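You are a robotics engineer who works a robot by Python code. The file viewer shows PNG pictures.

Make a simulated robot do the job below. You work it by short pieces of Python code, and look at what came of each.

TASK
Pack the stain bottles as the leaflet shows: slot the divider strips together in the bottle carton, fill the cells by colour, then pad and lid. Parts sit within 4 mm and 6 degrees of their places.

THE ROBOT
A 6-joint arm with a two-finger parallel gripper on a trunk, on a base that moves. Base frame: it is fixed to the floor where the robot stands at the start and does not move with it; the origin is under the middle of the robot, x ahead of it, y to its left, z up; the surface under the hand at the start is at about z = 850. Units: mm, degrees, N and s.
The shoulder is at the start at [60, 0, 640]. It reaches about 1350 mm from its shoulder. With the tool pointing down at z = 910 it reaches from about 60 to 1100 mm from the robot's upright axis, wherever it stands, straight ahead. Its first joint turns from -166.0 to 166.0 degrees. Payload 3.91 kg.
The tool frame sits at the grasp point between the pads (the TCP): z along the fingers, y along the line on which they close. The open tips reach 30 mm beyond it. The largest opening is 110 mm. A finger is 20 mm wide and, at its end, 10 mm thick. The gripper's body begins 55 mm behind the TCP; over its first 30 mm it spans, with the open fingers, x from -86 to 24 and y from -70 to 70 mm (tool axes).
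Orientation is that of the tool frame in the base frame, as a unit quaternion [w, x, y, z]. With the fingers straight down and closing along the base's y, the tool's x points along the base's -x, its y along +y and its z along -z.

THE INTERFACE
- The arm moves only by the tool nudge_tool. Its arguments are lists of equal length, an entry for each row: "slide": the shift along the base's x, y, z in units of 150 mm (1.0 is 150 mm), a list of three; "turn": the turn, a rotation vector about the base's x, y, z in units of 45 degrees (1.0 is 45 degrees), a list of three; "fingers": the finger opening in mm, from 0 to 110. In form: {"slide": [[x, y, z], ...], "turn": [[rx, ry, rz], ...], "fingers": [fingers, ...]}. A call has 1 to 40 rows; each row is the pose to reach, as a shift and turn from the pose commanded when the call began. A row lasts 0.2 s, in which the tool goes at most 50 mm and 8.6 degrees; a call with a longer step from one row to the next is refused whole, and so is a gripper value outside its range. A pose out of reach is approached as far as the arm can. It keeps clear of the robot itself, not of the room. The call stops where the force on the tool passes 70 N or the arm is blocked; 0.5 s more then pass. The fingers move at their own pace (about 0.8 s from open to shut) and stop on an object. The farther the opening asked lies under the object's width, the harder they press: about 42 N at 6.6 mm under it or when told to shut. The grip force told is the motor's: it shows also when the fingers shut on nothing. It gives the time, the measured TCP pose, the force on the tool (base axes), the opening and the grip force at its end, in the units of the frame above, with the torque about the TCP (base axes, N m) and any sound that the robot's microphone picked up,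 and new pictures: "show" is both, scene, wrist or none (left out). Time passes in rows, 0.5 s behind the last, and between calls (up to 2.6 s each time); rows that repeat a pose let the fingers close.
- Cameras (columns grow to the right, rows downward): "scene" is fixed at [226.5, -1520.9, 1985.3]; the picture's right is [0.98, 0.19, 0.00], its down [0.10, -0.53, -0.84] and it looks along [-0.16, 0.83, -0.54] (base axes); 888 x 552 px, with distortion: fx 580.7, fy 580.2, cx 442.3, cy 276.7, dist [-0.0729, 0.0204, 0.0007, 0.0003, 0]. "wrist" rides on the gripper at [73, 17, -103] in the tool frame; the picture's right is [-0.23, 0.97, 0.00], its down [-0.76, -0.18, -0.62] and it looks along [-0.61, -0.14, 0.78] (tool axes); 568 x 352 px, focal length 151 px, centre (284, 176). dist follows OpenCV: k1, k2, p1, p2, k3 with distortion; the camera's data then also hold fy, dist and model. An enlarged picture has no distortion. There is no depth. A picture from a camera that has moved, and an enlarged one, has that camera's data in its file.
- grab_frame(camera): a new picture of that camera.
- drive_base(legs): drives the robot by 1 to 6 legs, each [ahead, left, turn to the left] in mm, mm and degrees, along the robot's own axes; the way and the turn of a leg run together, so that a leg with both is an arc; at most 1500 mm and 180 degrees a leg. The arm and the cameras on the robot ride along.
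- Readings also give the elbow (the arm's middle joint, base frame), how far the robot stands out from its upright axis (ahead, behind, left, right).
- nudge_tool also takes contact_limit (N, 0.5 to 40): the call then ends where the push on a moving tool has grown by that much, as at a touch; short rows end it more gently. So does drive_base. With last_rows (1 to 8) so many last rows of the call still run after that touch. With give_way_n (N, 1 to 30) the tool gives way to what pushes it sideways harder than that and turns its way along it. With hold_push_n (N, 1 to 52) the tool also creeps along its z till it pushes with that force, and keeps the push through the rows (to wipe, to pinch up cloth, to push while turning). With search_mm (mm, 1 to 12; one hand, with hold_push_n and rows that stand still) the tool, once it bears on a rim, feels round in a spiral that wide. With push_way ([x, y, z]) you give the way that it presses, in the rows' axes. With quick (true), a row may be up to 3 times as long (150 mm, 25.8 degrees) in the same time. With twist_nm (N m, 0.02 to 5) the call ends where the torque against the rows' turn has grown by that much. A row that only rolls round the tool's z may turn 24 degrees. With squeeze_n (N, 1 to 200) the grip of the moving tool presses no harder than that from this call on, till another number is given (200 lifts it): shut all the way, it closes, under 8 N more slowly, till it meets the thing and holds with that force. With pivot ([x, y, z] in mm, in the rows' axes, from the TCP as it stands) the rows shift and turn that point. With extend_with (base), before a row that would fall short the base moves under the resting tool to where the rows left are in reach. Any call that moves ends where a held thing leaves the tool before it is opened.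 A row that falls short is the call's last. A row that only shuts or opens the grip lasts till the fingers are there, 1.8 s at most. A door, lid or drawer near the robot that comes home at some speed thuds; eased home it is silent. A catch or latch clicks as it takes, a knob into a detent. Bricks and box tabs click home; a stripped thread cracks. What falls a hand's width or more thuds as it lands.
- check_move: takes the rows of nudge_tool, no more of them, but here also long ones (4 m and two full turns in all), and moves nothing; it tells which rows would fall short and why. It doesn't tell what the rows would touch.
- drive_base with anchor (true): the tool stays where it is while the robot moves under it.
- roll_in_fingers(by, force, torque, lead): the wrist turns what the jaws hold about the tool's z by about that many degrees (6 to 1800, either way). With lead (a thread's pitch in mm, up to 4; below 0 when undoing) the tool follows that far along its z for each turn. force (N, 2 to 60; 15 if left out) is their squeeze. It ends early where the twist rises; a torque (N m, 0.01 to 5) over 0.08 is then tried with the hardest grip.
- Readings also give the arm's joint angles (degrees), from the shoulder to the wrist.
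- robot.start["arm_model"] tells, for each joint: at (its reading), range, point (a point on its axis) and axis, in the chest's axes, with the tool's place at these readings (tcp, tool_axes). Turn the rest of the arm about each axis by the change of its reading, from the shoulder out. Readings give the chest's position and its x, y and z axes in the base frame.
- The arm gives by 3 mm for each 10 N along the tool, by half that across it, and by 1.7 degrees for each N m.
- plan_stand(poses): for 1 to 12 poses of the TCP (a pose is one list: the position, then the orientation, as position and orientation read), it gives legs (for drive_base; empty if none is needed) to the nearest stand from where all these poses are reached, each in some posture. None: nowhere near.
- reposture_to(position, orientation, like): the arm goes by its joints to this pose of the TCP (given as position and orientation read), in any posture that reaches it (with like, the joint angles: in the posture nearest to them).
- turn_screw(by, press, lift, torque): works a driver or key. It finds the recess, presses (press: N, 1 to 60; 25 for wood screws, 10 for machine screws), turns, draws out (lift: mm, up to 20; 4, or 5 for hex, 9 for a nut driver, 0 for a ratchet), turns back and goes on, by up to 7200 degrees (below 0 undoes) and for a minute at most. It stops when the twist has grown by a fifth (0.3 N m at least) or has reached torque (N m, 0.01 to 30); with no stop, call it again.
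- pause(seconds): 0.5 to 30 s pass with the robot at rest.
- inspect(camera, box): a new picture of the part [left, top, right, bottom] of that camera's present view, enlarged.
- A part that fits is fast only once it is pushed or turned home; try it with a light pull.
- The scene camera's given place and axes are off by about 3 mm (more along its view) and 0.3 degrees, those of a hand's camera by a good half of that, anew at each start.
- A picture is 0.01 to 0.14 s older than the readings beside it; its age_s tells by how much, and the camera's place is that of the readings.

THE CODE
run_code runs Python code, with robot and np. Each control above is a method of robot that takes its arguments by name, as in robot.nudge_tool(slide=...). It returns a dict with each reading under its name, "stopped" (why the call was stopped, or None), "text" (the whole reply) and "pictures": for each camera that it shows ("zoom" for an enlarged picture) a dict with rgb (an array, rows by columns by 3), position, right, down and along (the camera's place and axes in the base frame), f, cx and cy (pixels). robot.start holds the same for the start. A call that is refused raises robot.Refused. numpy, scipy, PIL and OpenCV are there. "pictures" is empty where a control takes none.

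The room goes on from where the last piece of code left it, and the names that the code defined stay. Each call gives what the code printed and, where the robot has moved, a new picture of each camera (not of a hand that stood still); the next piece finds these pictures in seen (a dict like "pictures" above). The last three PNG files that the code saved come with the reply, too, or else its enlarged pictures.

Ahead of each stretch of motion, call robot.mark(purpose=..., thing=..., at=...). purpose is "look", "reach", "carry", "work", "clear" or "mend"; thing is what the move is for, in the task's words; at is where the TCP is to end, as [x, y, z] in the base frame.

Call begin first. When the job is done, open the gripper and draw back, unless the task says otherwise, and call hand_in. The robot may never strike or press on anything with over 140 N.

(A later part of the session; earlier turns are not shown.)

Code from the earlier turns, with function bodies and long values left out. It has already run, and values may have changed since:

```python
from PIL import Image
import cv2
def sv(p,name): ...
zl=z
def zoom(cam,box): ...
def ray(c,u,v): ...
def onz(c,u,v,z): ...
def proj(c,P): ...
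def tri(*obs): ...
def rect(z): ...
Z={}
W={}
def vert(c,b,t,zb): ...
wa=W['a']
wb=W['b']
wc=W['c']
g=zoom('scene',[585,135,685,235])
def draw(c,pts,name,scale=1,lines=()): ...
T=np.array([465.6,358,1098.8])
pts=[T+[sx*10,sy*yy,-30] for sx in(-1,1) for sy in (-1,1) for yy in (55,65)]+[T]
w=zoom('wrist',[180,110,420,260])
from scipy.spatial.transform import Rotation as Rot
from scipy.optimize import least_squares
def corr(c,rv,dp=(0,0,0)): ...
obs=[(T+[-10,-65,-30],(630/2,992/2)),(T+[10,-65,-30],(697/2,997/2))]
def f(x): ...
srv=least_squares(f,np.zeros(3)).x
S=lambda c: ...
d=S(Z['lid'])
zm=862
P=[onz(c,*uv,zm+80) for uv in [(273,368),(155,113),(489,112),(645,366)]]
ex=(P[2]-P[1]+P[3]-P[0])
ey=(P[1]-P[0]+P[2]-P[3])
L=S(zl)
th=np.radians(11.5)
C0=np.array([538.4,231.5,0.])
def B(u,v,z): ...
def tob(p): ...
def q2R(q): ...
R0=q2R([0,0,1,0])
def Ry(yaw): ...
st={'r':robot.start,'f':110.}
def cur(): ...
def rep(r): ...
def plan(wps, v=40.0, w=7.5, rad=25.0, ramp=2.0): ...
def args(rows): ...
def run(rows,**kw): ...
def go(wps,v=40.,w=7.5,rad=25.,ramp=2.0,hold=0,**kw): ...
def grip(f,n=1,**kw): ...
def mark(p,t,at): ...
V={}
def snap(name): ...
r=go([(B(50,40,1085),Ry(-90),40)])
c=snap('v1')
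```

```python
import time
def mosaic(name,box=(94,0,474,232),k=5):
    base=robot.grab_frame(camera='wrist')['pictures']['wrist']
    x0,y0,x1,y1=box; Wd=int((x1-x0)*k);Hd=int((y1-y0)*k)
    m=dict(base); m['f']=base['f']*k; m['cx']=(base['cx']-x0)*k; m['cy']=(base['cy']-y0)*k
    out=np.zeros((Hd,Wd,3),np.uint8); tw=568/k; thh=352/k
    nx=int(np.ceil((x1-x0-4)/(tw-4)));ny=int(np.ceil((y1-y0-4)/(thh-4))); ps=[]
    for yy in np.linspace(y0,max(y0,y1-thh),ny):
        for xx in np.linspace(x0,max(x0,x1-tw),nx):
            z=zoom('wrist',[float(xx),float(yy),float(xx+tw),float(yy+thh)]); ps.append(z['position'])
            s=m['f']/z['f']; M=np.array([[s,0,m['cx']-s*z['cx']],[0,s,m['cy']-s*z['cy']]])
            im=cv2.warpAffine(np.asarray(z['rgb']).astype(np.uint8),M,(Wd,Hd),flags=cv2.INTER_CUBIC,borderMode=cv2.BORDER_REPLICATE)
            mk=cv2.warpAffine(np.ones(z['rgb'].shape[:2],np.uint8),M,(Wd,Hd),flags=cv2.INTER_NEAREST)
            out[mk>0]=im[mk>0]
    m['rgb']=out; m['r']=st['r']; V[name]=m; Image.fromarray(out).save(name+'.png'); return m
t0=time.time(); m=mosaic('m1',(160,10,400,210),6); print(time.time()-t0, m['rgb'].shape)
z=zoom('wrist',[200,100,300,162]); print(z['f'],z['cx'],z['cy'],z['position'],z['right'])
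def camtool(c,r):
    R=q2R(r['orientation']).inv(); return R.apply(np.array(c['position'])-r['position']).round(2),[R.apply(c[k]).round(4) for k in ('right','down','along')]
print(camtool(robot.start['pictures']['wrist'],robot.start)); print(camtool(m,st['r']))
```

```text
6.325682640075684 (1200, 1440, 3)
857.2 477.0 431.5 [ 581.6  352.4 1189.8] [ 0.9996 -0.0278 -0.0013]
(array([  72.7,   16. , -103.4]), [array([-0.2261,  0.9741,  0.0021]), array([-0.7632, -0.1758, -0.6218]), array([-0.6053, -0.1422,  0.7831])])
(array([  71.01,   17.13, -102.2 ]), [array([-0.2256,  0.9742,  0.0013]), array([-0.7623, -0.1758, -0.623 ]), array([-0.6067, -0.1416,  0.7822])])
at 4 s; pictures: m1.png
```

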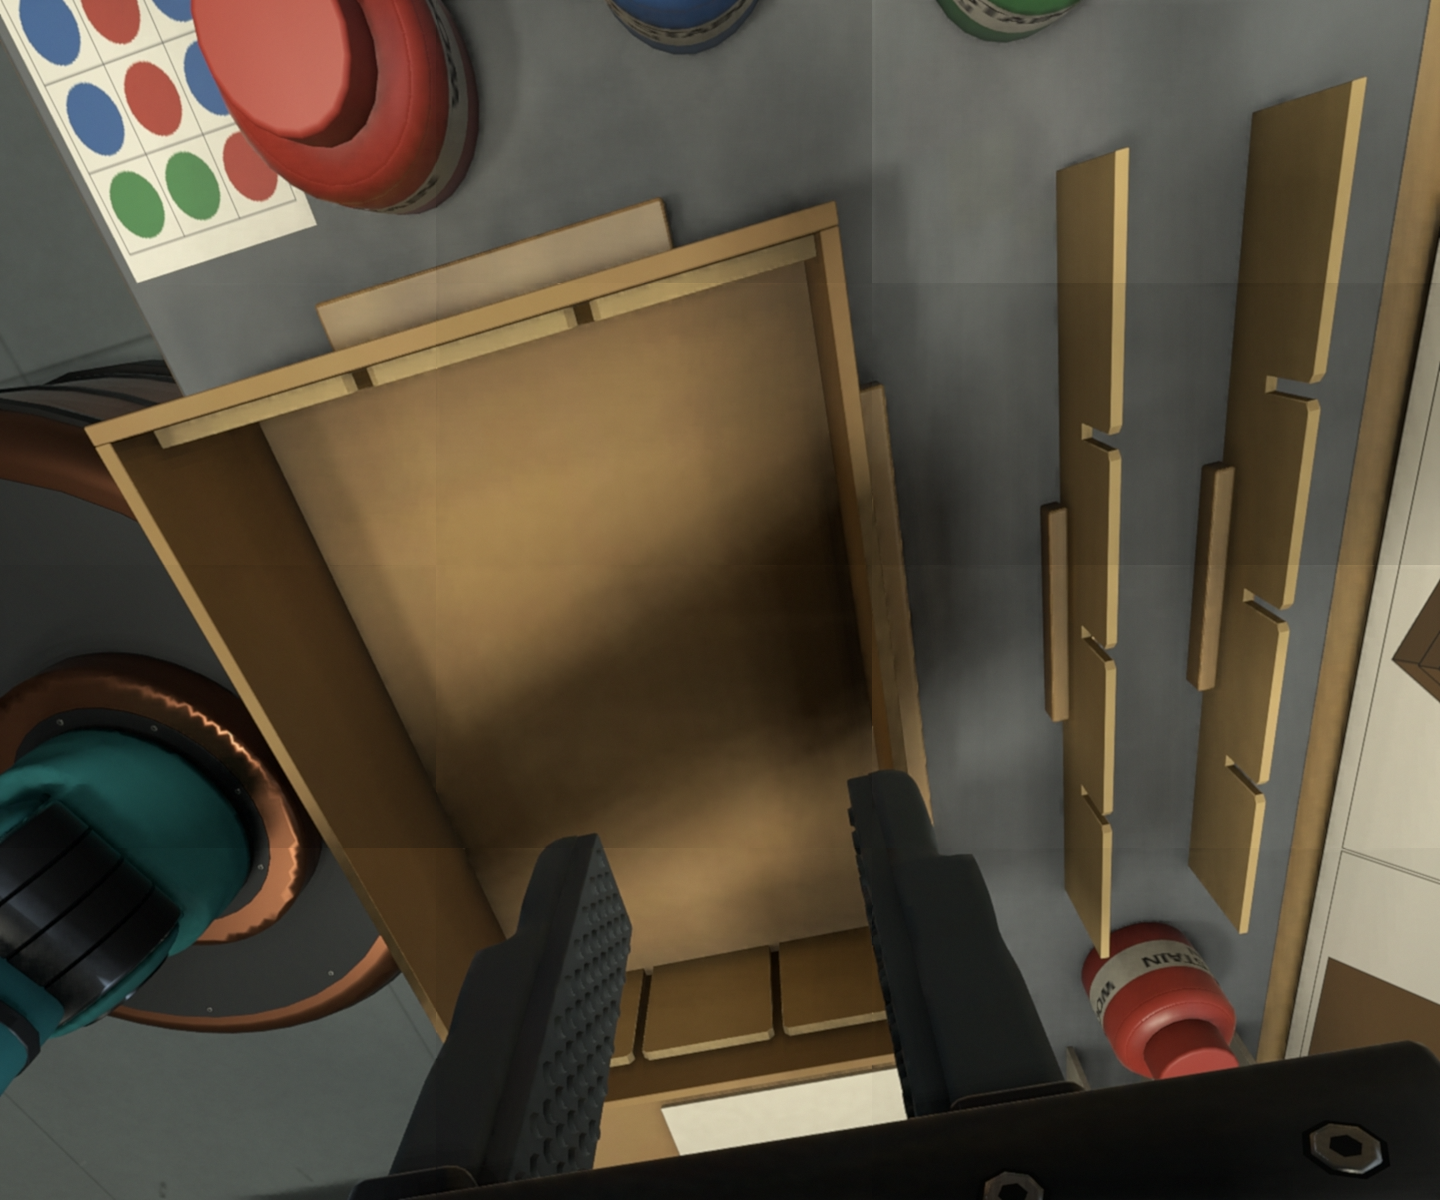

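```python
LOG=[]
CMD={'p':B(50,40,1085),'R':Ry(-90)}
def cur(): return CMD['p'].copy(),CMD['R']
def run(rows,**kw):
    r=robot.nudge_tool(**args(rows),**kw); st['r']=r; st['f']=float(rows[-1,6])
    if r['stopped'] is None and 'hold_push_n' not in kw and 'give_way_n' not in kw:
        CMD['p']=CMD['p']+rows[-1,:3]; CMD['R']=Rot.from_rotvec(np.radians(rows[-1,3:6]))*CMD['R']
    else:
        print('!! resync', r['text'][:600]); CMD['p']=np.array(r['position'],float); CMD['R']=Rot.from_rotvec(np.radians(rows[-1,3:6]))*CMD['R'] if np.linalg.norm(rows[-1,3:6])<0.01 else q2R(r['orientation'])
    LOG.append((CMD['p'].copy(),CMD['R'],r)); rep(r); print('   cmd',tob(CMD['p']).round(2)); return r
r=go([(B(155.5,0,1030),None,26),(B(155.5,0,975),None,26)],rad=40)
m=mosaic('m2',(110,0,410,216),5); print(camtool(m,st['r']))
```

```text
t 6.2 uvz [153.18  -1.98 976.  ] ypr [-89.89   0.     0.  ] F [0.4 0.4 0. ] M [0.01 0.02 0.01] gap 25.6 grip 0.1 stop None []
   cmd [155.5   0.  975. ]
(array([  73.25,   18.11, -102.3 ]), [array([-0.228 ,  0.9736, -0.0038]), array([-0.7612, -0.1806, -0.6228]), array([-0.6071, -0.1391,  0.7823])])
at 6 s; pictures: scene, wrist, m2.png
```

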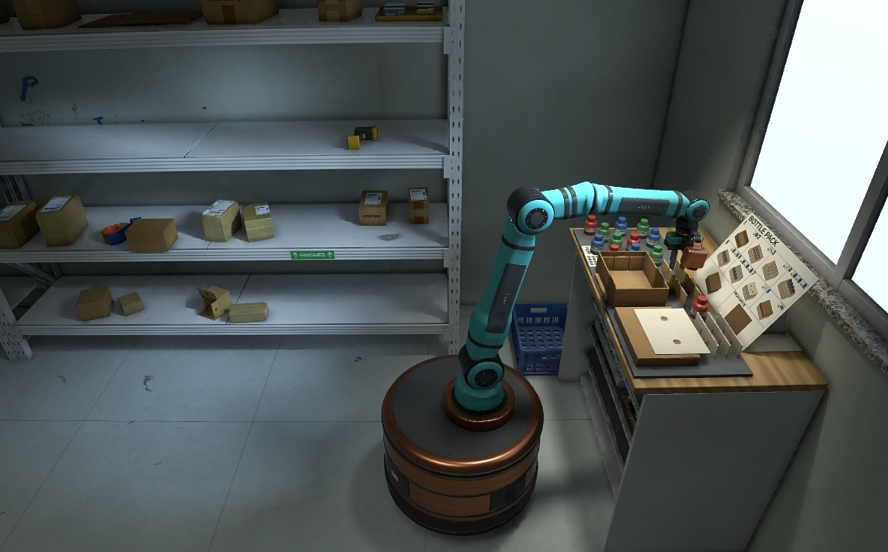

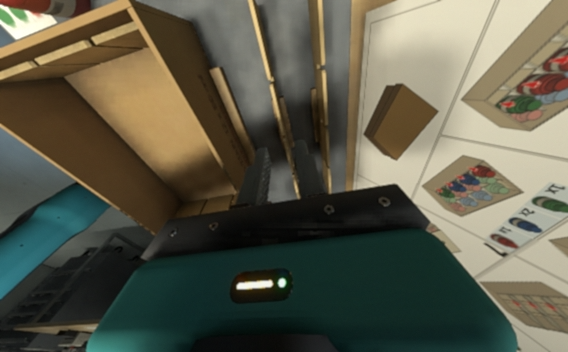

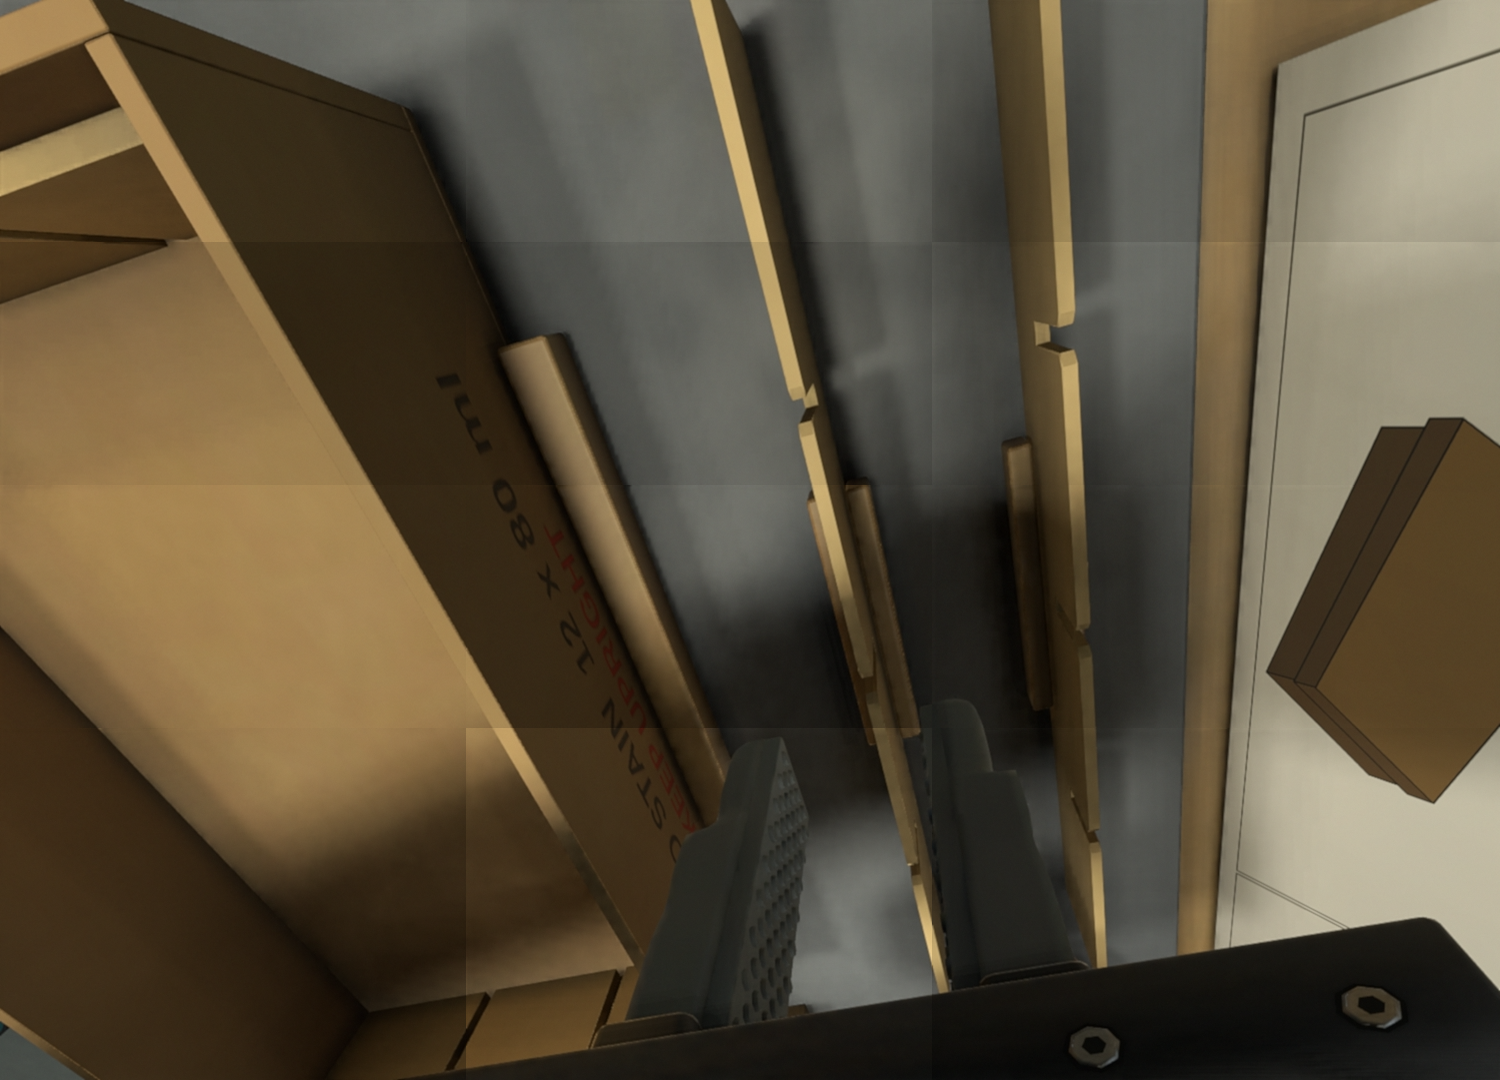

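```python
# views: name -> (camera dict, cmd pos, cmd rot) ; scene views have None
P_start=np.array([465.6,358,1098.8])
VW={'m1':(V['m1'],'p1'),'m2':(V['m2'],'p2'),'wa':(W['a'],'p0'),'wb':(W['b'],'p0'),'wc':(W['c'],'p0'),'gw':(w,'p0'),
    'sc':(Z['carton'],None),'sl':(Z['lid'],None),'sg':(g,None)}
POSE={'p0':(P_start,R0),'p1':(B(50,40,1085),Ry(-90)),'p2':(B(155.5,0,975),Ry(-90))}
cts=[camtool(robot.start['pictures']['wrist'],robot.start),camtool(V['m1'],V['m1']['r']),camtool(V['m2'],V['m2']['r'])]
Mp0=np.array([73,17,-103.]); A_=np.mean([np.array(x[1]) for x in cts],0); MR0=Rot.from_matrix(A_.T)
par0=dict(cu=0,cv=0,cyaw=0,z0=862,cW=88,cL=119,cH=81,t=3,lt=4,lh=58,pitch=56.5,fl=3,
  s1u=155.5,s1v=0,s1y=0,s2u=205.2,s2v=0,s2y=0,sL=115,sH=49,sp=56.5,fx=9.5,fz=30)
def Cp(p,a,b,z):
    y=np.radians(p['cyaw']); return B(p['cu']+a*np.cos(y)-b*np.sin(y),p['cv']+a*np.sin(y)+b*np.cos(y),p['z0']+z)
def Sp(p,i,a,b,z):
    y=np.radians(p[f's{i}y']); return B(p[f's{i}u']+a*np.cos(y)-b*np.sin(y),p[f's{i}v']+a*np.sin(y)+b*np.cos(y),p['z0']+z)
OBS=[]
def O(view,uv,fn,s=1.5): OBS.append((view,np.array(uv,float),fn,s))
oc=lambda a,b:(lambda p:Cp(p,a*p['cW'],b*p['cL'],p['cH']))
ic=lambda a,b:(lambda p:Cp(p,a*(p['cW']-p['t']),b*(p['cL']-p['t']),p['cH']))
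sb=lambda a,b:(lambda p:Cp(p,a*p['pitch']/2,b*(p['cL']-p['t']-p['lt']),p['fl']))
stp=lambda a,b:(lambda p:Cp(p,a*p['pitch']/2,b*(p['cL']-p['t']-p['lt']),p['lh']))
se=lambda i,b:(lambda p:Sp(p,i,0,b*p['sL'],p['sH']))
sn=lambda i,b:(lambda p:Sp(p,i,0,b*p['sp'],p['sH']-1))
sbt=lambda i,b:(lambda p:Sp(p,i,-1.5,b*p['sL'],0))
FREE={}
def fp(n,init): 
    for k,x in zip('xyz',init): par0.setdefault(n+k,x)
    return lambda p:np.array([p[n+'x'],p[n+'y'],p[n+'z']])
O('m1',(85,428),oc(-1,1));O('m1',(834,202),oc(1,1));O('m1',(112,441),ic(-1,1));O('m1',(820,230),ic(1,1))
O('m1',(365,388),stp(-1,1),2);O('m1',(585.5,322.5),stp(1,1),2);O('m1',(647,970),sb(-1,-1));O('m1',(775,947),sb(1,-1));O('m1',(637,1056),stp(-1,-1),3);O('m1',(779,1032),stp(1,-1),3)
O('m1',(1122,149.5),se(1,1));O('m1',(1106,957),se(1,-1));O('m1',(1057,171),sbt(1,1));O('m1',(1065,889),sbt(1,-1))
O('m1',(1359,80),se(2,1));O('m1',(1244,932),se(2,-1));O('m1',(1253,114),sbt(2,1));O('m1',(1189,867),sbt(2,-1))
for b,uv,uv2,uv3,uv4 in zip((1,0,-1),[(1116,440),(1111,654),(1107,819)],[(1316,390),(1286,616),(1262,788)],[(803,408),(868,682),(913,868)],[(1068,337),(1085,636),(1095,838)]):
    O('m1',uv,sn(1,b),2);O('m1',uv2,sn(2,b),2);O('m2',uv3,sn(1,b),3);O('m2',uv4,sn(2,b),2.5)
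O('m2',(86,44),ic(1,1),2);O('m2',(405,107),lambda p:Cp(p,p['cW'],p['cL'],0),3);O('m2',(488,993),sb(-1,-1),2);O('m2',(617,971),sb(1,-1),2);O('m2',(167,243),sb(1,1),3)
for uv,ab in zip([(155,113),(489,112),(273,368),(645,366)],[(-1,1),(1,1),(-1,-1),(1,-1)]): O('sc',uv,oc(*ab),1)
O('sc',(250,243),sb(-1,1),1);O('sc',(355,243),sb(1,1),1);O('sc',(608,167),se(1,1),1);O('sc',(768,416),se(1,-1),1);O('sc',(702,166),se(2,1),1);O('sc',(744,497),sbt(1,-1),1.5)
O('wa',(47,241),oc(-1,-1));O('wa',(361,70),oc(-1,1),3);O('wa',(477,316),oc(1,1),2);O('wa',(170,250),sb(-1,-1),2)
pa=fp('pa',(410,355,862));O('m1',(137,282),pa);O('wb',(96,198),pa);O('sc',(96,215),pa,1)
pb=fp('pb',(380,501,862));O('wb',(391,33),pb);O('sc',(38,78),pb,1)
pc=fp('pc',(460,365,862));O('m1',(316,224),pc);O('wb',(138,302),pc)
pd=fp('pd',(537,55,899));O('m1',(662,1107),pd);O('wc',(364,153),pd);O('sl',(201,89),pd,1)
h1=fp('h1',(627,20,899));O('sl',(400,151),h1,1);O('wc',(401,239),h1)
h2=fp('h2',(650,-91,899));O('sl',(483,299),h2,1);O('wc',(314,275),h2)
l1=fp('l1',(530,-185,896));O('sl',(229,405),l1,1);O('wc',(113,196),l1)
TOBS=[('m1',(597,835),(1,-20),2),('m1',(632,925),(-1,-20),3),('m1',(849,781),(1,20),2),
      ('m2',(781,738),(1,-13),2),('m2',(809,817),(-1,-13),3),('m2',(921,707),(1,13),3),
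      ('gw',(111,108.5),(1,-55),1),('gw',(129.5,143.5),(-1,-55),1.5),('gw',(376.5,52),(1,55),1),('gw',(377,95),(-1,55),1.5)]
def wcam(c,P,R,mp,mR):
    c=dict(c); c['position']=P+R.apply(mp); M=(R*mR).as_matrix(); c['right'],c['down'],c['along']=M[:,0],M[:,1],M[:,2]; return c
def BA(verbose=True):
    keys=list(par0); pk=list(POSE); n=len(keys)
    x0=np.r_[[par0[k] for k in keys],np.zeros(12+6*len(pk))]
    def un(x):
        p=dict(zip(keys,x[:n])); mp=Mp0+x[n:n+3]; mR=Rot.from_rotvec(np.radians(x[n+3:n+6]))*MR0
        ps={k:(POSE[k][0]+x[n+12+6*i:n+15+6*i],Rot.from_rotvec(np.radians(x[n+15+6*i:n+18+6*i]))*POSE[k][1]) for i,k in enumerate(pk)}
        cams={k:(corr(c,np.radians(x[n+9:n+12]),x[n+6:n+9]) if q is None else wcam(c,*ps[q],mp,mR)) for k,(c,q) in VW.items()}
        return p,mp,mR,ps,cams
    def res(x,det=False):
        p,mp,mR,ps,cams=un(x); out=[]
        for v,uv,fn,s in OBS: out.append((proj(cams[v],fn(p))-uv)/s)
        for v,uv,(sx,y),s in TOBS:
            P,R=ps[VW[v][1]]; out.append((proj(cams[v],P+R.apply([sx*p['fx'],y,p['fz']]))-uv)/s)
        for uv,xx in (((315,496),10),((348.5,498.5),-10)): out.append((proj(cams['sg'],ps['p0'][0]+ps['p0'][1].apply([xx,-65,30]))-uv)/2)
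        if det: return out
        out+= [x[n:n+3]/2,x[n+3:n+6]/.25,x[n+6:n+9]/4,x[n+9:n+12]/.3,[(p['fz']-30)/.5,(p['fx']-9.5)/.7],(x[:n]-x0[:n])/50]
        for i in range(len(pk)): out+=[x[n+12+6*i:n+15+6*i]/.5,x[n+15+6*i:n+18+6*i]/.1]
        return np.concatenate(out)
    s=least_squares(res,x0,loss='soft_l1',f_scale=1.5); x=s.x; p,mp,mR,ps,cams=un(x)
    if verbose:
        print({k:round(v,2) for k,v in p.items()}); print('mount',x[n:n+6].round(2),'scene',x[n+6:n+12].round(2)); print(x[n+12:].reshape(-1,6).round(2))
        for o,rr in zip(OBS+TOBS,res(x,True)):
            if np.abs(rr).max()>1.5: print(o[0],o[1],rr.round(1))
    return p,mp,mR,ps,cams,x[n+6:n+12]
p,mp,mR,ps,cams,sx6=BA()
```

```text
{'cu': np.float64(1.96), 'cv': np.float64(0.47), 'cyaw': np.float64(-0.06), 'z0': np.float64(859.85), 'cW': np.float64(87.79), 'cL': np.float64(119.76), 'cH': np.float64(80.03), 't': np.float64(3.84), 'lt': np.float64(3.55), 'lh': np.float64(60.77), 'pitch': np.float64(56.53), 'fl': np.float64(4.37), 's1u': np.float64(157.3), 's1v': np.float64(0.25), 's1y': np.float64(-0.01), 's2u': np.float64(207.38), 's2v': np.float64(0.03), 's2y': np.float64(-0.0), 'sL': np.float64(115.2), 'sH': np.float64(48.24), 'sp': np.float64(56.95), 'fx': np.float64(9.34), 'fz': np.float64(29.62), 'pax': np.float64(411.47), 'pay': np.float64(359.2), 'paz': np.float64(858.61), 'pbx': np.float64(381.66), 'pby': np.float64(506.27), 'pbz': np.float64(858.47), 'pcx': np.float64(465.79), 'pcy': np.float64(370.37), 'pcz': np.float64(857.2), 'pdx': np.float64(538.27), 'pdy': np.float64(59.81), 'pdz': np.float64(894.44), 'h1x': np.float64(629.3), 'h1y': np.float64(24.37), 'h1z': np.float64(894.6), 'h2x': np.float64(652.75), 'h2y': np.float64(-86.45), 'h2z': np.float64(894.18), 'l1x': np.float64(531.89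), 'l1y': np.float64(-180.21), 'l1z': np.float64(889.94)}
mount [-0.68  0.91  2.07 -0.29  0.13 -0.09] scene [-0.83 -0.85 -4.49 -0.11  0.13 -0.05]
[[ 0.26 -0.08 -0.35  0.03  0.01  0.03]
 [-0.19 -0.13  0.67  0.01  0.03 -0.02]
 [-0.05  0.23 -0.12 -0.01 -0.04  0.  ]]
wa [ 47. 241.] [-2.1 -0.3]
wa [477. 316.] [ 0.2 -2.3]
wc [364. 153.] [ 1.9 -1.5]
m1 (849, 781) [-2.1  0.3]
at 6 s; pictures: none, as the robot has not moved
```

```python
r=go([(B(157.3,0.3,910),None,18)],v=30)
r=grip(0)
mark('carry','first long divider strip',B(-26.3,0.5,914))
r=go([(B(157.3,0.3,1015),None,0),(B(-26.3,0.5,1015),None,0),(B(-26.3,0.5,998),None,0)],rad=22,v=40)
m=mosaic('m3',(150,0,430,216),5)
gs=zoom('scene',[580,215,700,315]); sv(gs,'s3.png')
```

```text
t 7.9 uvz [1.5599e+02 3.1000e-01 9.1110e+02] ypr [-8.989e+01  2.000e-02 -1.600e-01] F [-0.  -1.2 -0.2] M [ 0.02 -0.01 -0.01] gap 18.3 grip 0.0 stop None []
   cmd [1.573e+02 3.000e-01 9.100e+02]
t 8.5 uvz [1.5615e+02 7.0000e-02 9.1160e+02] ypr [-8.989e+01  2.000e-02 -1.600e-01] F [-0.3  0.6 -0.6] M [0.02 0.03 0.02] gap 2.6 grip 41.7 stop None []
   cmd [1.573e+02 3.000e-01 9.100e+02]
t 11.1 uvz [-2.910e+01 -1.000e-01  9.991e+02] ypr [-8.989e+01  2.000e-02 -1.600e-01] F [-0.1 -0.3 -0.8] M [ 0.01 -0.    0.01] gap 2.4 grip 41.8 stop None []
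   cmd [-2.63e+01  5.00e-01  9.98e+02]
at 11 s; pictures: scene, wrist, m3.png, s3.png
```

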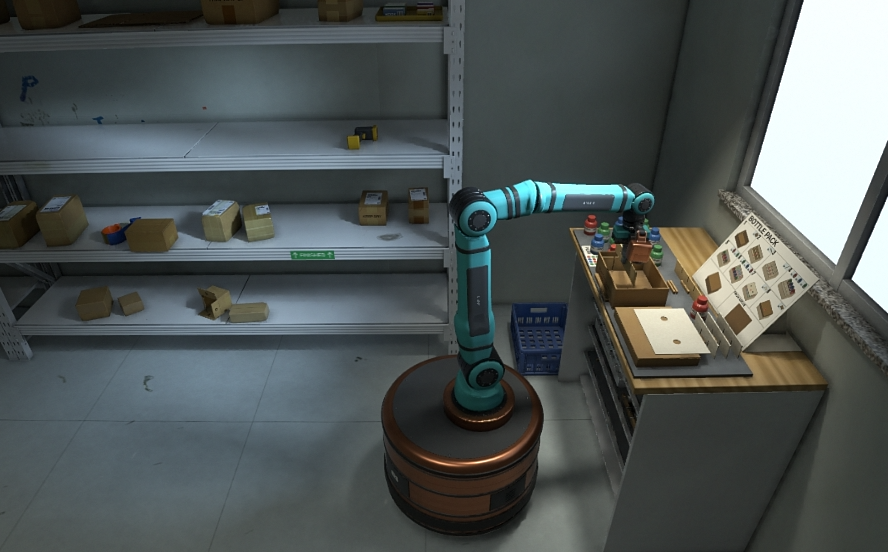

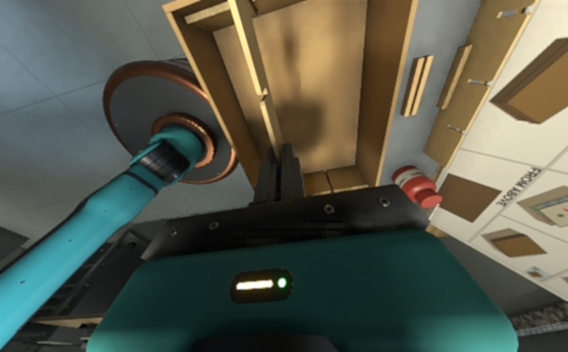

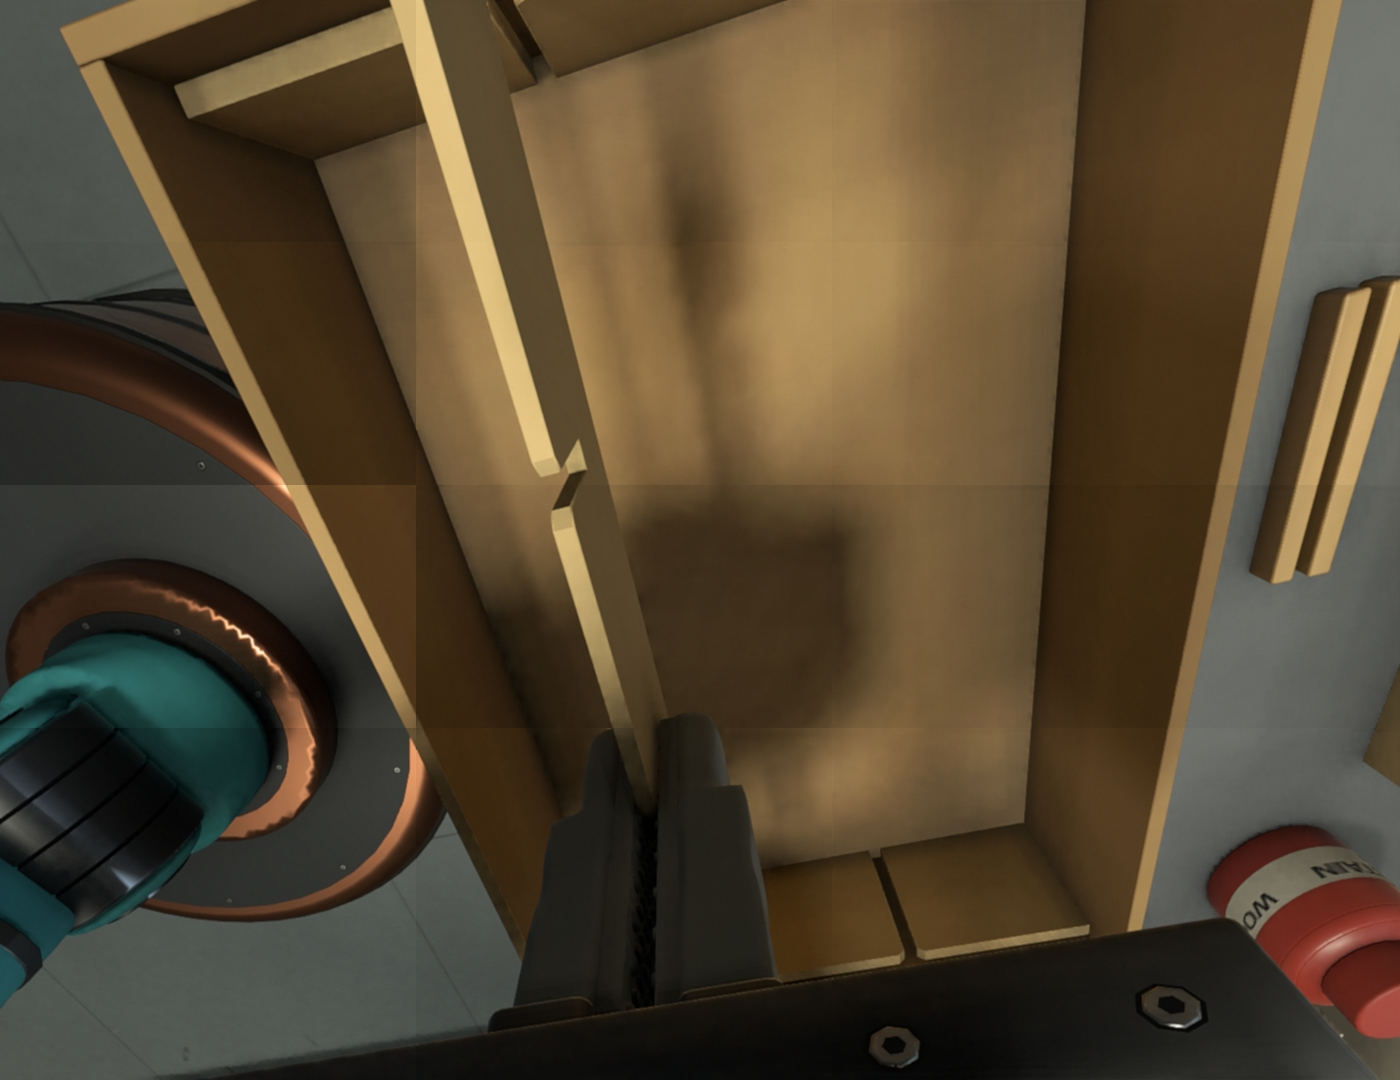

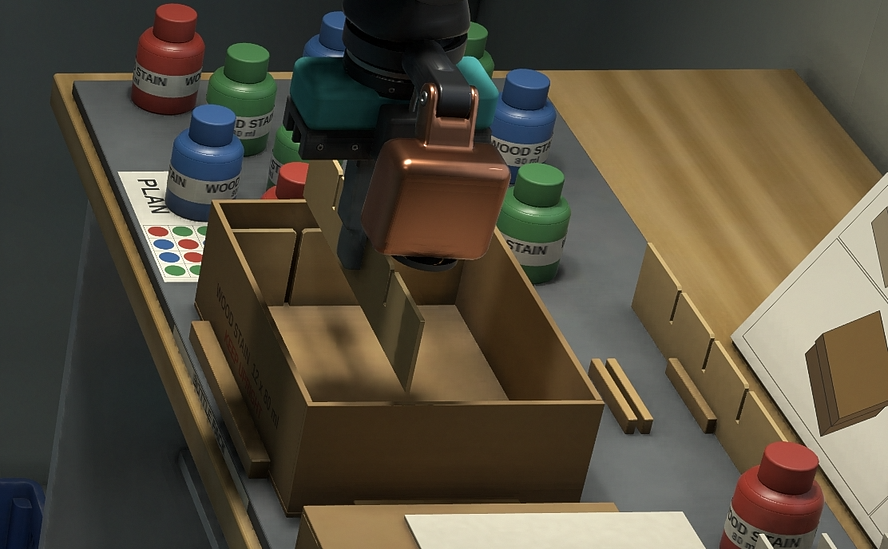

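```python
np.set_printoptions(suppress=True,linewidth=160)
VW['m3']=(V['m3'],'p3'); POSE['p3']=(CMD['p'].copy(),CMD['R'])
fc=lambda a,b:(lambda p:Cp(p,a*(p['cW']-p['t']),b*(p['cL']-p['t']-p['lt']),p['fl']))
lc=lambda a,b:(lambda p:Cp(p,a*(p['cW']-p['t']),b*(p['cL']-p['t']-p['lt']),p['lh']))
O('m3',(61,31),oc(-1,1));O('m3',(104,60),ic(-1,1));O('m3',(315,160),fc(-1,1));O('m3',(547,81),sb(-1,1));O('m3',(875,850.5),sb(1,-1));O('m3',(1025,823),fc(1,-1))
O('m3',(1089,925),lc(1,-1));O('m3',(190,118),lc(-1,1));O('m3',(1364,761),sbt(2,-1),2);O('m2',(368,1011),fc(-1,-1),2);O('m1',(163,449),lc(-1,1));O('m1',(815,257),lc(1,1))
p,mp,mR,ps,cams,sx6=BA()
c3=cams['m3']; zt=CMD['p'][2]-910+p['z0']+p['sH']
for uv in [(390,0),(425,0),(534,462),(555,459),(564,528),(575,527),(553,529)]: print('top',uv,tob(onz(c3,*uv,zt)).round(2))
for uv in [(486,0),(664,717)]: print('bot',uv,tob(onz(c3,*uv,zt-48)).round(2))
for uv in [(537,85),(557,77),(869,852),(881,849)]: print('slot',tob(onz(c3,*uv,p['z0']+p['fl'])).round(2))
SC=lambda c:corr(c,np.radians(sx6[3:]),sx6[:3])
print(tob(onz(SC(gs),421,319,zt)),tob(onz(SC(gs),409,394,zt-48)), tob(onz(SC(gs),306,403,p['z0']+p['cH'])), tob(onz(SC(gs),604,401,p['z0']+p['cH'])))
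```

```text
{'cu': np.float64(2.07), 'cv': np.float64(0.08), 'cyaw': np.float64(-0.01), 'z0': np.float64(859.68), 'cW': np.float64(87.74), 'cL': np.float64(119.86), 'cH': np.float64(80.39), 't': np.float64(3.91), 'lt': np.float64(3.68), 'lh': np.float64(60.54), 'pitch': np.float64(56.52), 'fl': np.float64(4.35), 's1u': np.float64(157.36), 's1v': np.float64(0.1), 's1y': np.float64(0.03), 's2u': np.float64(207.35), 's2v': np.float64(-0.08), 's2y': np.float64(0.01), 'sL': np.float64(115.13), 'sH': np.float64(48.39), 'sp': np.float64(56.93), 'fx': np.float64(9.35), 'fz': np.float64(29.6), 'pax': np.float64(411.54), 'pay': np.float64(358.87), 'paz': np.float64(858.56), 'pbx': np.float64(381.69), 'pby': np.float64(505.89), 'pbz': np.float64(858.35), 'pcx': np.float64(465.86), 'pcy': np.float64(370.05), 'pcz': np.float64(857.18), 'pdx': np.float64(538.51), 'pdy': np.float64(59.54), 'pdz': np.float64(894.53), 'h1x': np.float64(629.53), 'h1y': np.float64(23.96), 'h1z': np.float64(894.84), 'h2x': np.float64(653.0), 'h2y': np.float64(-86.93), 'h2z': np.float64(894.56), 'l1x': np.float64(532.2), 'l1y': np.float64(-180.84), 'l1z': np.float64(890.42)}
mount [-0.58  1.08  2.1  -0.21  0.1  -0.12] scene [ 0.18 -0.79 -3.95 -0.13  0.12 -0.02]
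[[ 0.27 -0.11 -0.4   0.03  0.02  0.02]
 [ 0.04 -0.3   0.49  0.03 -0.   -0.01]
 [ 0.01  0.06 -0.14 -0.01 -0.04  0.03]
 [-0.33  0.37  0.14 -0.03  0.06 -0.02]]
sc [273. 368.] [1.6 0.9]
wa [ 47. 241.] [-2.1 -0.1]
wa [477. 316.] [ 0.2 -2.2]
wc [364. 153.] [ 2.1 -1.6]
m3 [315. 160.] [-1.7  0.4]
m1 (849, 781) [-2.1  0.4]
top (390, 0) [-28.27  98.46 996.07]
top (425, 0) [-25.19  97.75 996.07]
top (534, 462) [-27.96  60.39 996.07]
top (555, 459) [-25.39  60.12 996.07]
top (564, 528) [-26.73  52.48 996.07]
top (575, 527) [-25.34  52.27 996.07]
top (553, 529) [-28.13  52.68 996.07]
bot (486, 0) [-25.18 107.31 948.07]
bot (664, 717) [-25.99   1.21 948.07]
slot [-28.35 112.26 864.03]
slot [-23.75 112.43 864.03]
slot [  28.22 -112.11  864.03]
slot [  32.82 -111.71  864.03]
[ -27.06343798 -113.65828118  996.07391821] [ -27.52692704 -120.6163031   948.07391821] [ -86.30531293 -117.52924101  940.06964384] [  90.51889357 -117.54007725  940.06964384]
at 11 s; pictures: none, as the robot has not moved
```

```python
r=go([(B(-25.7,0.5,992),None,0),(B(-25.7,0.5,913.5),None,0)],v=5,rad=3,ramp=1,contact_limit=3.5)
gs=zoom('scene',[580,215,700,315]); sv(gs,'s3.png')
```

```text
t 15.2 uvz [-26.77  -0.17 914.5 ] ypr [-89.89   0.02  -0.16] F [0.3 0.6 0.8] M [0.03 0.01 0.03] gap 2.4 grip 41.7 stop None []
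   cmd [-25.7   0.5 913.5]
at 15 s; pictures: scene, wrist, s3.png
```

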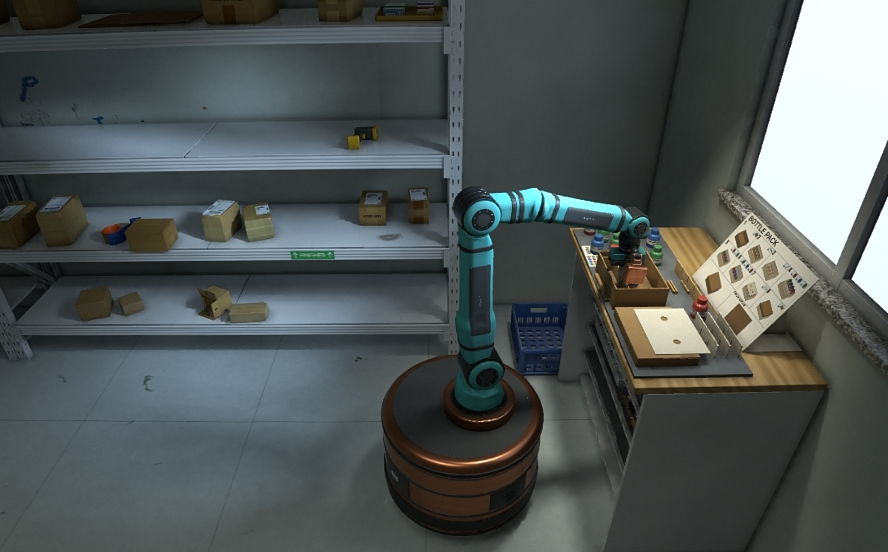

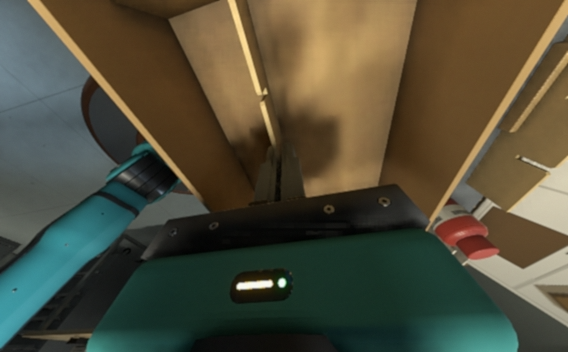

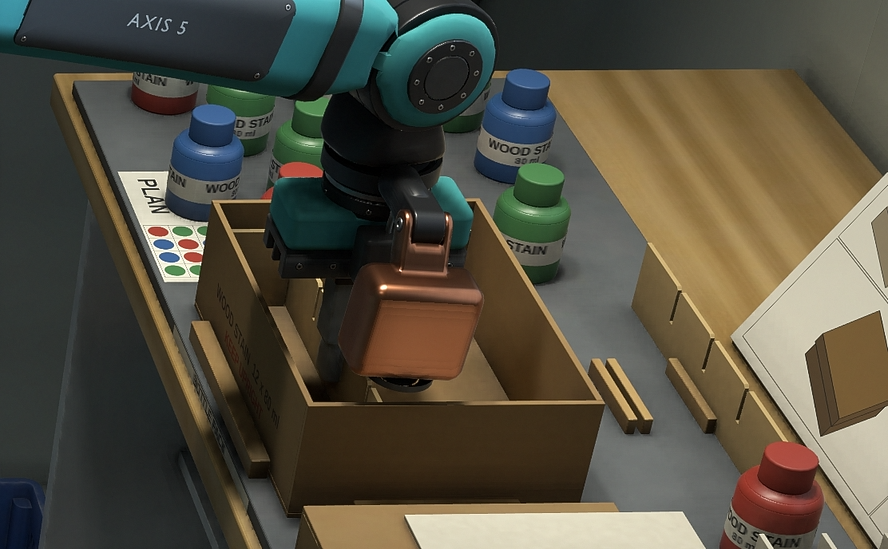

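```python
def onv(c,u,v,vv):
    o,d=ray(c,u,v); n=np.array([-np.sin(th),np.cos(th),0]); s=(vv-(o-C0)@n)/(d@n); return o+s*d
def onu(c,u,v,uu):
    o,d=ray(c,u,v); n=np.array([np.cos(th),np.sin(th),0]); s=(uu-(o-C0)@n)/(d@n); return o+s*d
lb=tob(onz(SC(zl),206,263,850)); lt_=tob(onv(SC(zl),430,30,lb[1])); print('leaflet',lb,lt_)
assert (lt_[0]-lb[0])/(lt_[2]-lb[2])>0.4
mark('clear','first long divider strip',B(-25.7,0.5,990))
r=grip(18)
mark('reach','second long divider strip',B(207.4,0.1,910))
r=go([(B(-25.7,0.5,995),None,18),(B(207.4,0.1,995),None,18),(B(207.4,0.1,910),None,18)],rad=28,v=42)
r=grip(0)
mark('carry','second long divider strip',B(30.8,0.5,914))
r=go([(B(207.4,0.1,1015),None,0),(B(30.8,0.5,1015),None,0),(B(30.8,0.5,998),None,0)],rad=22,v=40)
m=mosaic('m4',(110,0,390,216),5)
gs=zoom('scene',[580,215,700,315]); sv(gs,'s3.png')
```

```text
leaflet [264.76564718  87.70592508 850.        ] [ 415.5756134    87.70592508 1110.28705599]
t 15.7 uvz [-27.1    0.21 915.  ] ypr [-89.89  -0.06  -0.25] F [-0.4 -0.   0.7] M [-0.02  0.04 -0.05] gap 18.6 grip 0.0 stop None []
   cmd [-25.7   0.5 913.5]
t 18.6 uvz [203.67  -0.62 913.1 ] ypr [-89.89  -0.06  -0.25] F [-1.  -0.1 -0.2] M [-0.    0.03  0.  ] gap 18.6 grip 0.1 stop None []
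   cmd [207.4   0.1 910. ]
t 19.2 uvz [204.08  -0.6  912.8 ] ypr [-89.89  -0.06  -0.25] F [1.3 1.3 0.6] M [ 0.03 -0.08 -0.03] gap 2.5 grip 41.7 stop None []
   cmd [207.4   0.1 910. ]
t 21.7 uvz [ 29.96  -1.2  999.4 ] ypr [-89.89  -0.13  -0.34] F [ 0.  -0.3  0.3] M [-0.   -0.02  0.01] gap 2.3 grip 42.3 stop None []
   cmd [ 30.8   0.5 998. ]
at 22 s; pictures: scene, wrist, m4.png, s3.png
```

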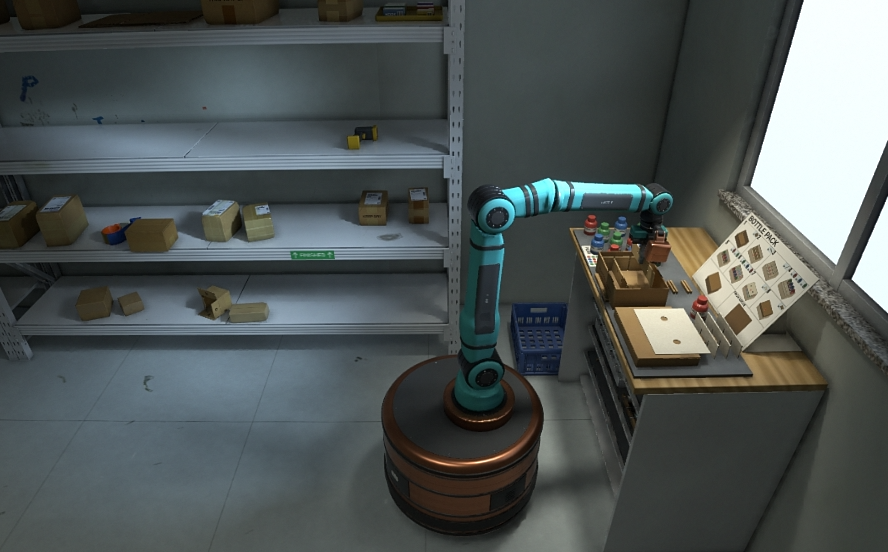

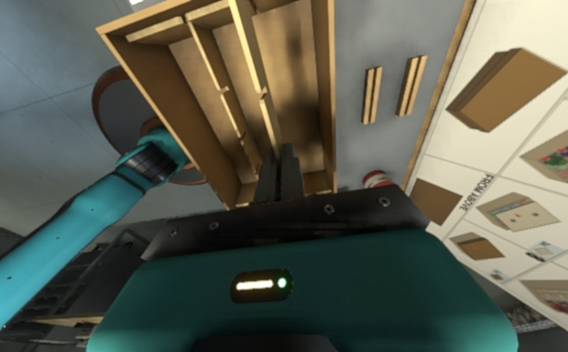

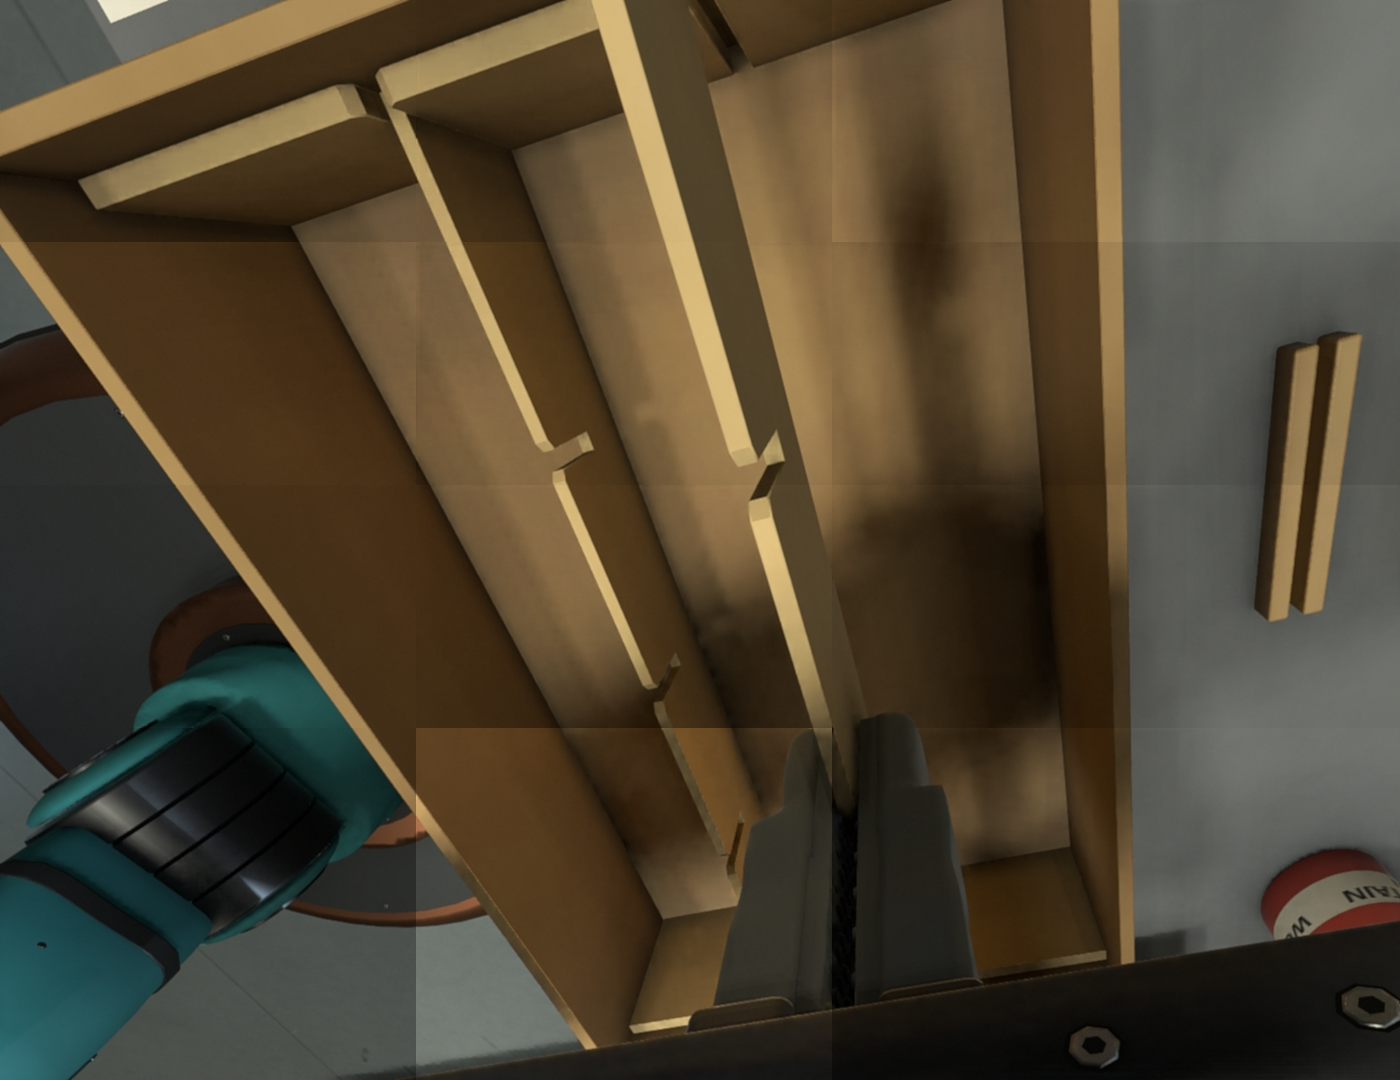

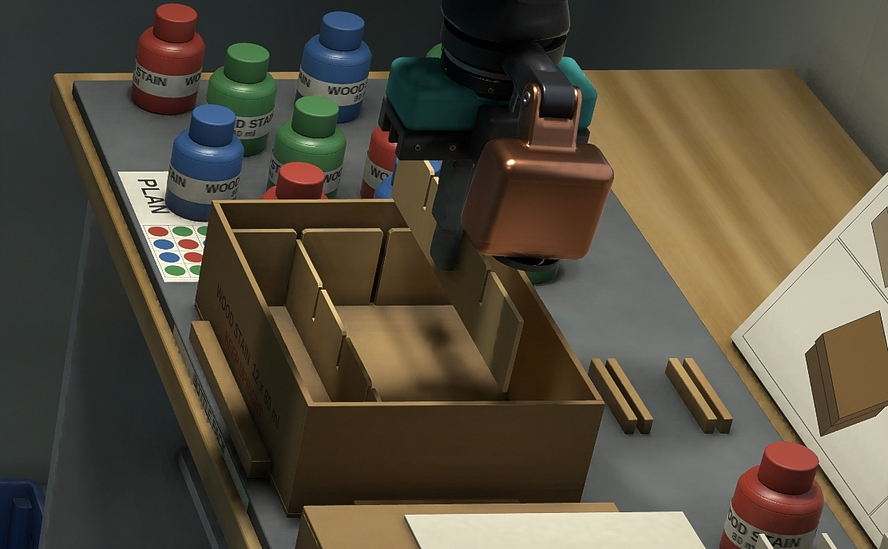

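```python
def pnp(m,obs,P=None,R=None,sp=1.5,sr=.25):
    P=CMD['p'] if P is None else P; R=CMD['R'] if R is None else R
    def cam(x): return wcam(m,P+x[:3],Rot.from_rotvec(np.radians(x[3:]))*R,mp,mR)
    def f(x):
        c=cam(x); return np.concatenate([(proj(c,X)-uv)/1.5 for uv,X in obs]+[x[:3]/sp,x[3:]/sr])
    s=least_squares(f,np.zeros(6),loss='soft_l1',f_scale=1.5); Rb=Rot.from_euler('z',-th)
    print('dev uvz',Rb.apply(s.x[:3]).round(2),'rot',Rb.apply(s.x[3:]).round(2),'res',(s.fun[:-6]*1.5).round(1))
    return cam(s.x),s.x
ob=[((100,210),lc(-1,1)(p)),((293,227),fc(-1,1)(p)),((742.5,68.5),sb(1,1)(p)),((1070,847),fc(1,-1)(p)),((663,919),fc(-1,-1)(p)),((632,1026),lc(-1,-1)(p)),((1104,951),lc(1,-1)(p)),((103,24),pa(p))]
c4,x4=pnp(V['m4'],ob)
zt=CMD['p'][2]-910+p['z0']+p['sH']+x4[2]
for uv in [(591,0),(625,0),(731,453),(750,448),(752,521),(772,516)]: print('top',uv,tob(onz(c4,*uv,zt)).round(2))
for uv in [(686,0),(864,717)]: print('bot',uv,tob(onz(c4,*uv,zt-48)).round(2))
for uv in [(537,440),(549,437),(555,484),(567,481),(645,684),(661,708)]: print('s1',tob(onz(c4,*uv,p['z0']+p['fl']+48.4)).round(2))
print(tob(onz(SC(gs),521,320,zt)),tob(onz(SC(gs),506,392,zt-48)))
for P,R,r in LOG: print((Rot.from_euler('z',-th).apply(np.array(r['position'])-P)).round(1),np.degrees(Rot.from_euler('z',-th).apply((q2R(r['orientation'])*R.inv()).as_rotvec())).round(2),r['joint angles'])
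```

```text
dev uvz [-0.37 -0.24  0.43] rot [-0.41  0.15 -0.02] res [-1.1  0.6 -4.2 -0.9  0.1  2.3  0.4  0.1  0.4  1.6 -1.7 -0.7  2.3 -2.3  8.1 -0.7]
top (591, 0) [ 28.94  97.57 996.5 ]
top (625, 0) [ 31.91  96.89 996.5 ]
top (731, 453) [ 29.09  60.76 996.5 ]
top (750, 448) [ 31.47  60.75 996.5 ]
top (752, 521) [ 29.12  53.02 996.5 ]
top (772, 516) [ 31.74  53.01 996.5 ]
bot (686, 0) [ 31.82 106.11 948.5 ]
bot (864, 717) [ 30.94   0.27 948.5 ]
s1 [-26.98  62.14 912.43]
s1 [-24.19  62.07 912.43]
s1 [-27.3   53.43 912.43]
s1 [-24.42  53.38 912.43]
s1 [-27.02   4.87 912.43]
s1 [-25.62  -2.45 912.43]
[  30.5404733  -116.12683593  996.50308595] [  29.98036677 -119.83045365  948.50308595]
[-2.3 -2.   1. ] [0.   0.   0.11] [-22.6, 8.0, 0.0, 90.7, 0.0, 81.0, 101.0]
[-1.3  0.   1.1] [0.02 0.16 0.11] [-22.6, 9.1, 0.0, 96.0, -0.1, 74.7, 101.1]
[-1.2 -0.2  1.6] [0.02 0.16 0.11] [-22.6, 9.1, 0.0, 96.0, -0.1, 74.8, 101.1]
[-2.8 -0.6  1.1] [0.02 0.16 0.11] [-26.7, -8.9, 0.0, 106.6, -0.1, 82.4, 105.1]
[-1.1 -0.7  1. ] [0.02 0.16 0.11] [-26.7, -7.8, 0.0, 114.3, -0.1, 73.5, 105.1]
[-1.4 -0.3  1.5] [-0.06  0.25  0.11] [-26.6, -7.8, 0.0, 114.3, -0.1, 73.5, 105.0]
[-3.7 -0.7  3.1] [-0.06  0.25  0.11] [-21.8, 13.7, 0.0, 90.0, -0.1, 76.3, 100.3]
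[-3.3 -0.7  2.8] [-0.06  0.25  0.11] [-21.8, 13.7, 0.0, 90.0, -0.1, 76.3, 100.3]
[-0.8 -1.7  1.4] [-0.13  0.34  0.11] [-25.0, -3.6, 0.0, 101.4, -0.1, 82.4, 103.4]
at 22 s; pictures: none, as the robot has not moved
```

```python
r=go([(B(30.8,0.6,913.0),None,0)],v=5,ramp=1,contact_limit=3.5)
gs=zoom('scene',[580,215,700,315]); sv(gs,'s3.png')
d=SC(Z['lid']); z0=p['z0']
for a,b,bb in [((619,111),(758,328),(730,411)),((692,111),(838,327),(809,411))]: print('short',tob(onz(d,*a,z0+48.4)),tob(onz(d,*b,z0+48.4)),tob(onz(d,*bb,z0)))
print('short3',tob(onz(d,765,111,z0+48.4)), tob(onz(SC(Z['strips']),616,434,z0+48.4)))
```

```text
!! resync time_s: 26.4
position: [567.1, 237.1, 915.9]
orientation: [-0.001, 0.632, 0.775, -0.003]
wrist_force: [0.1, 0.9, 3.0]
moment: [-0.01, -0.02, -0.01]
finger_gap: 2.3
gripper_force: 42.3
joint angles: [-25.1, -2.5, 0.0, 109.1, -0.1, 73.6, 103.5]
elbow: [77.1, 9.5, 1233.5]
joints allow a turn about the tool's z of: [60.0, -270.0]
robot x, y, heading: [4.3, 0.8, 0.1]
stands out: [631.0, 305.0, 339.0, 305.0]
chest position: [62.1, 0.4, 638.9]
chest axes: [[1.0, 0.0001, -0.0025], [-0.0001, 1.0, -0.0008], [0.0025, 0.0008, 1.0]]
stopped in row 19: the force on the tool changed by as much as was asked; 
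t 26.4 uvz [ 29.24  -0.23 915.9 ] ypr [-89.89  -0.13  -0.34] F [0.3 0.9 3. ] M [-0.01 -0.02 -0.01] gap 2.3 grip 42.3 stop stopped in row 19: the force on the tool changed by as much as was asked; the commanded pose now lies on the row's line, as far along as the tool got []
   cmd [ 29.24  -0.23 915.9 ]
short [ 157.69054691 -207.58203522  908.08198016] [ 157.33932413 -373.07353941  908.08198016] [ 156.58787735 -374.11047056  859.68198016]
short [ 193.45283833 -208.00150765  908.08198016] [ 193.8124581  -372.78305768  908.08198016] [ 192.85228165 -374.51678464  859.68198016]
short3 [ 229.20908487 -208.42090918  908.08198016] [ 230.14049413 -370.78043919  908.08198016]
at 26 s; pictures: scene, wrist, s3.png
```

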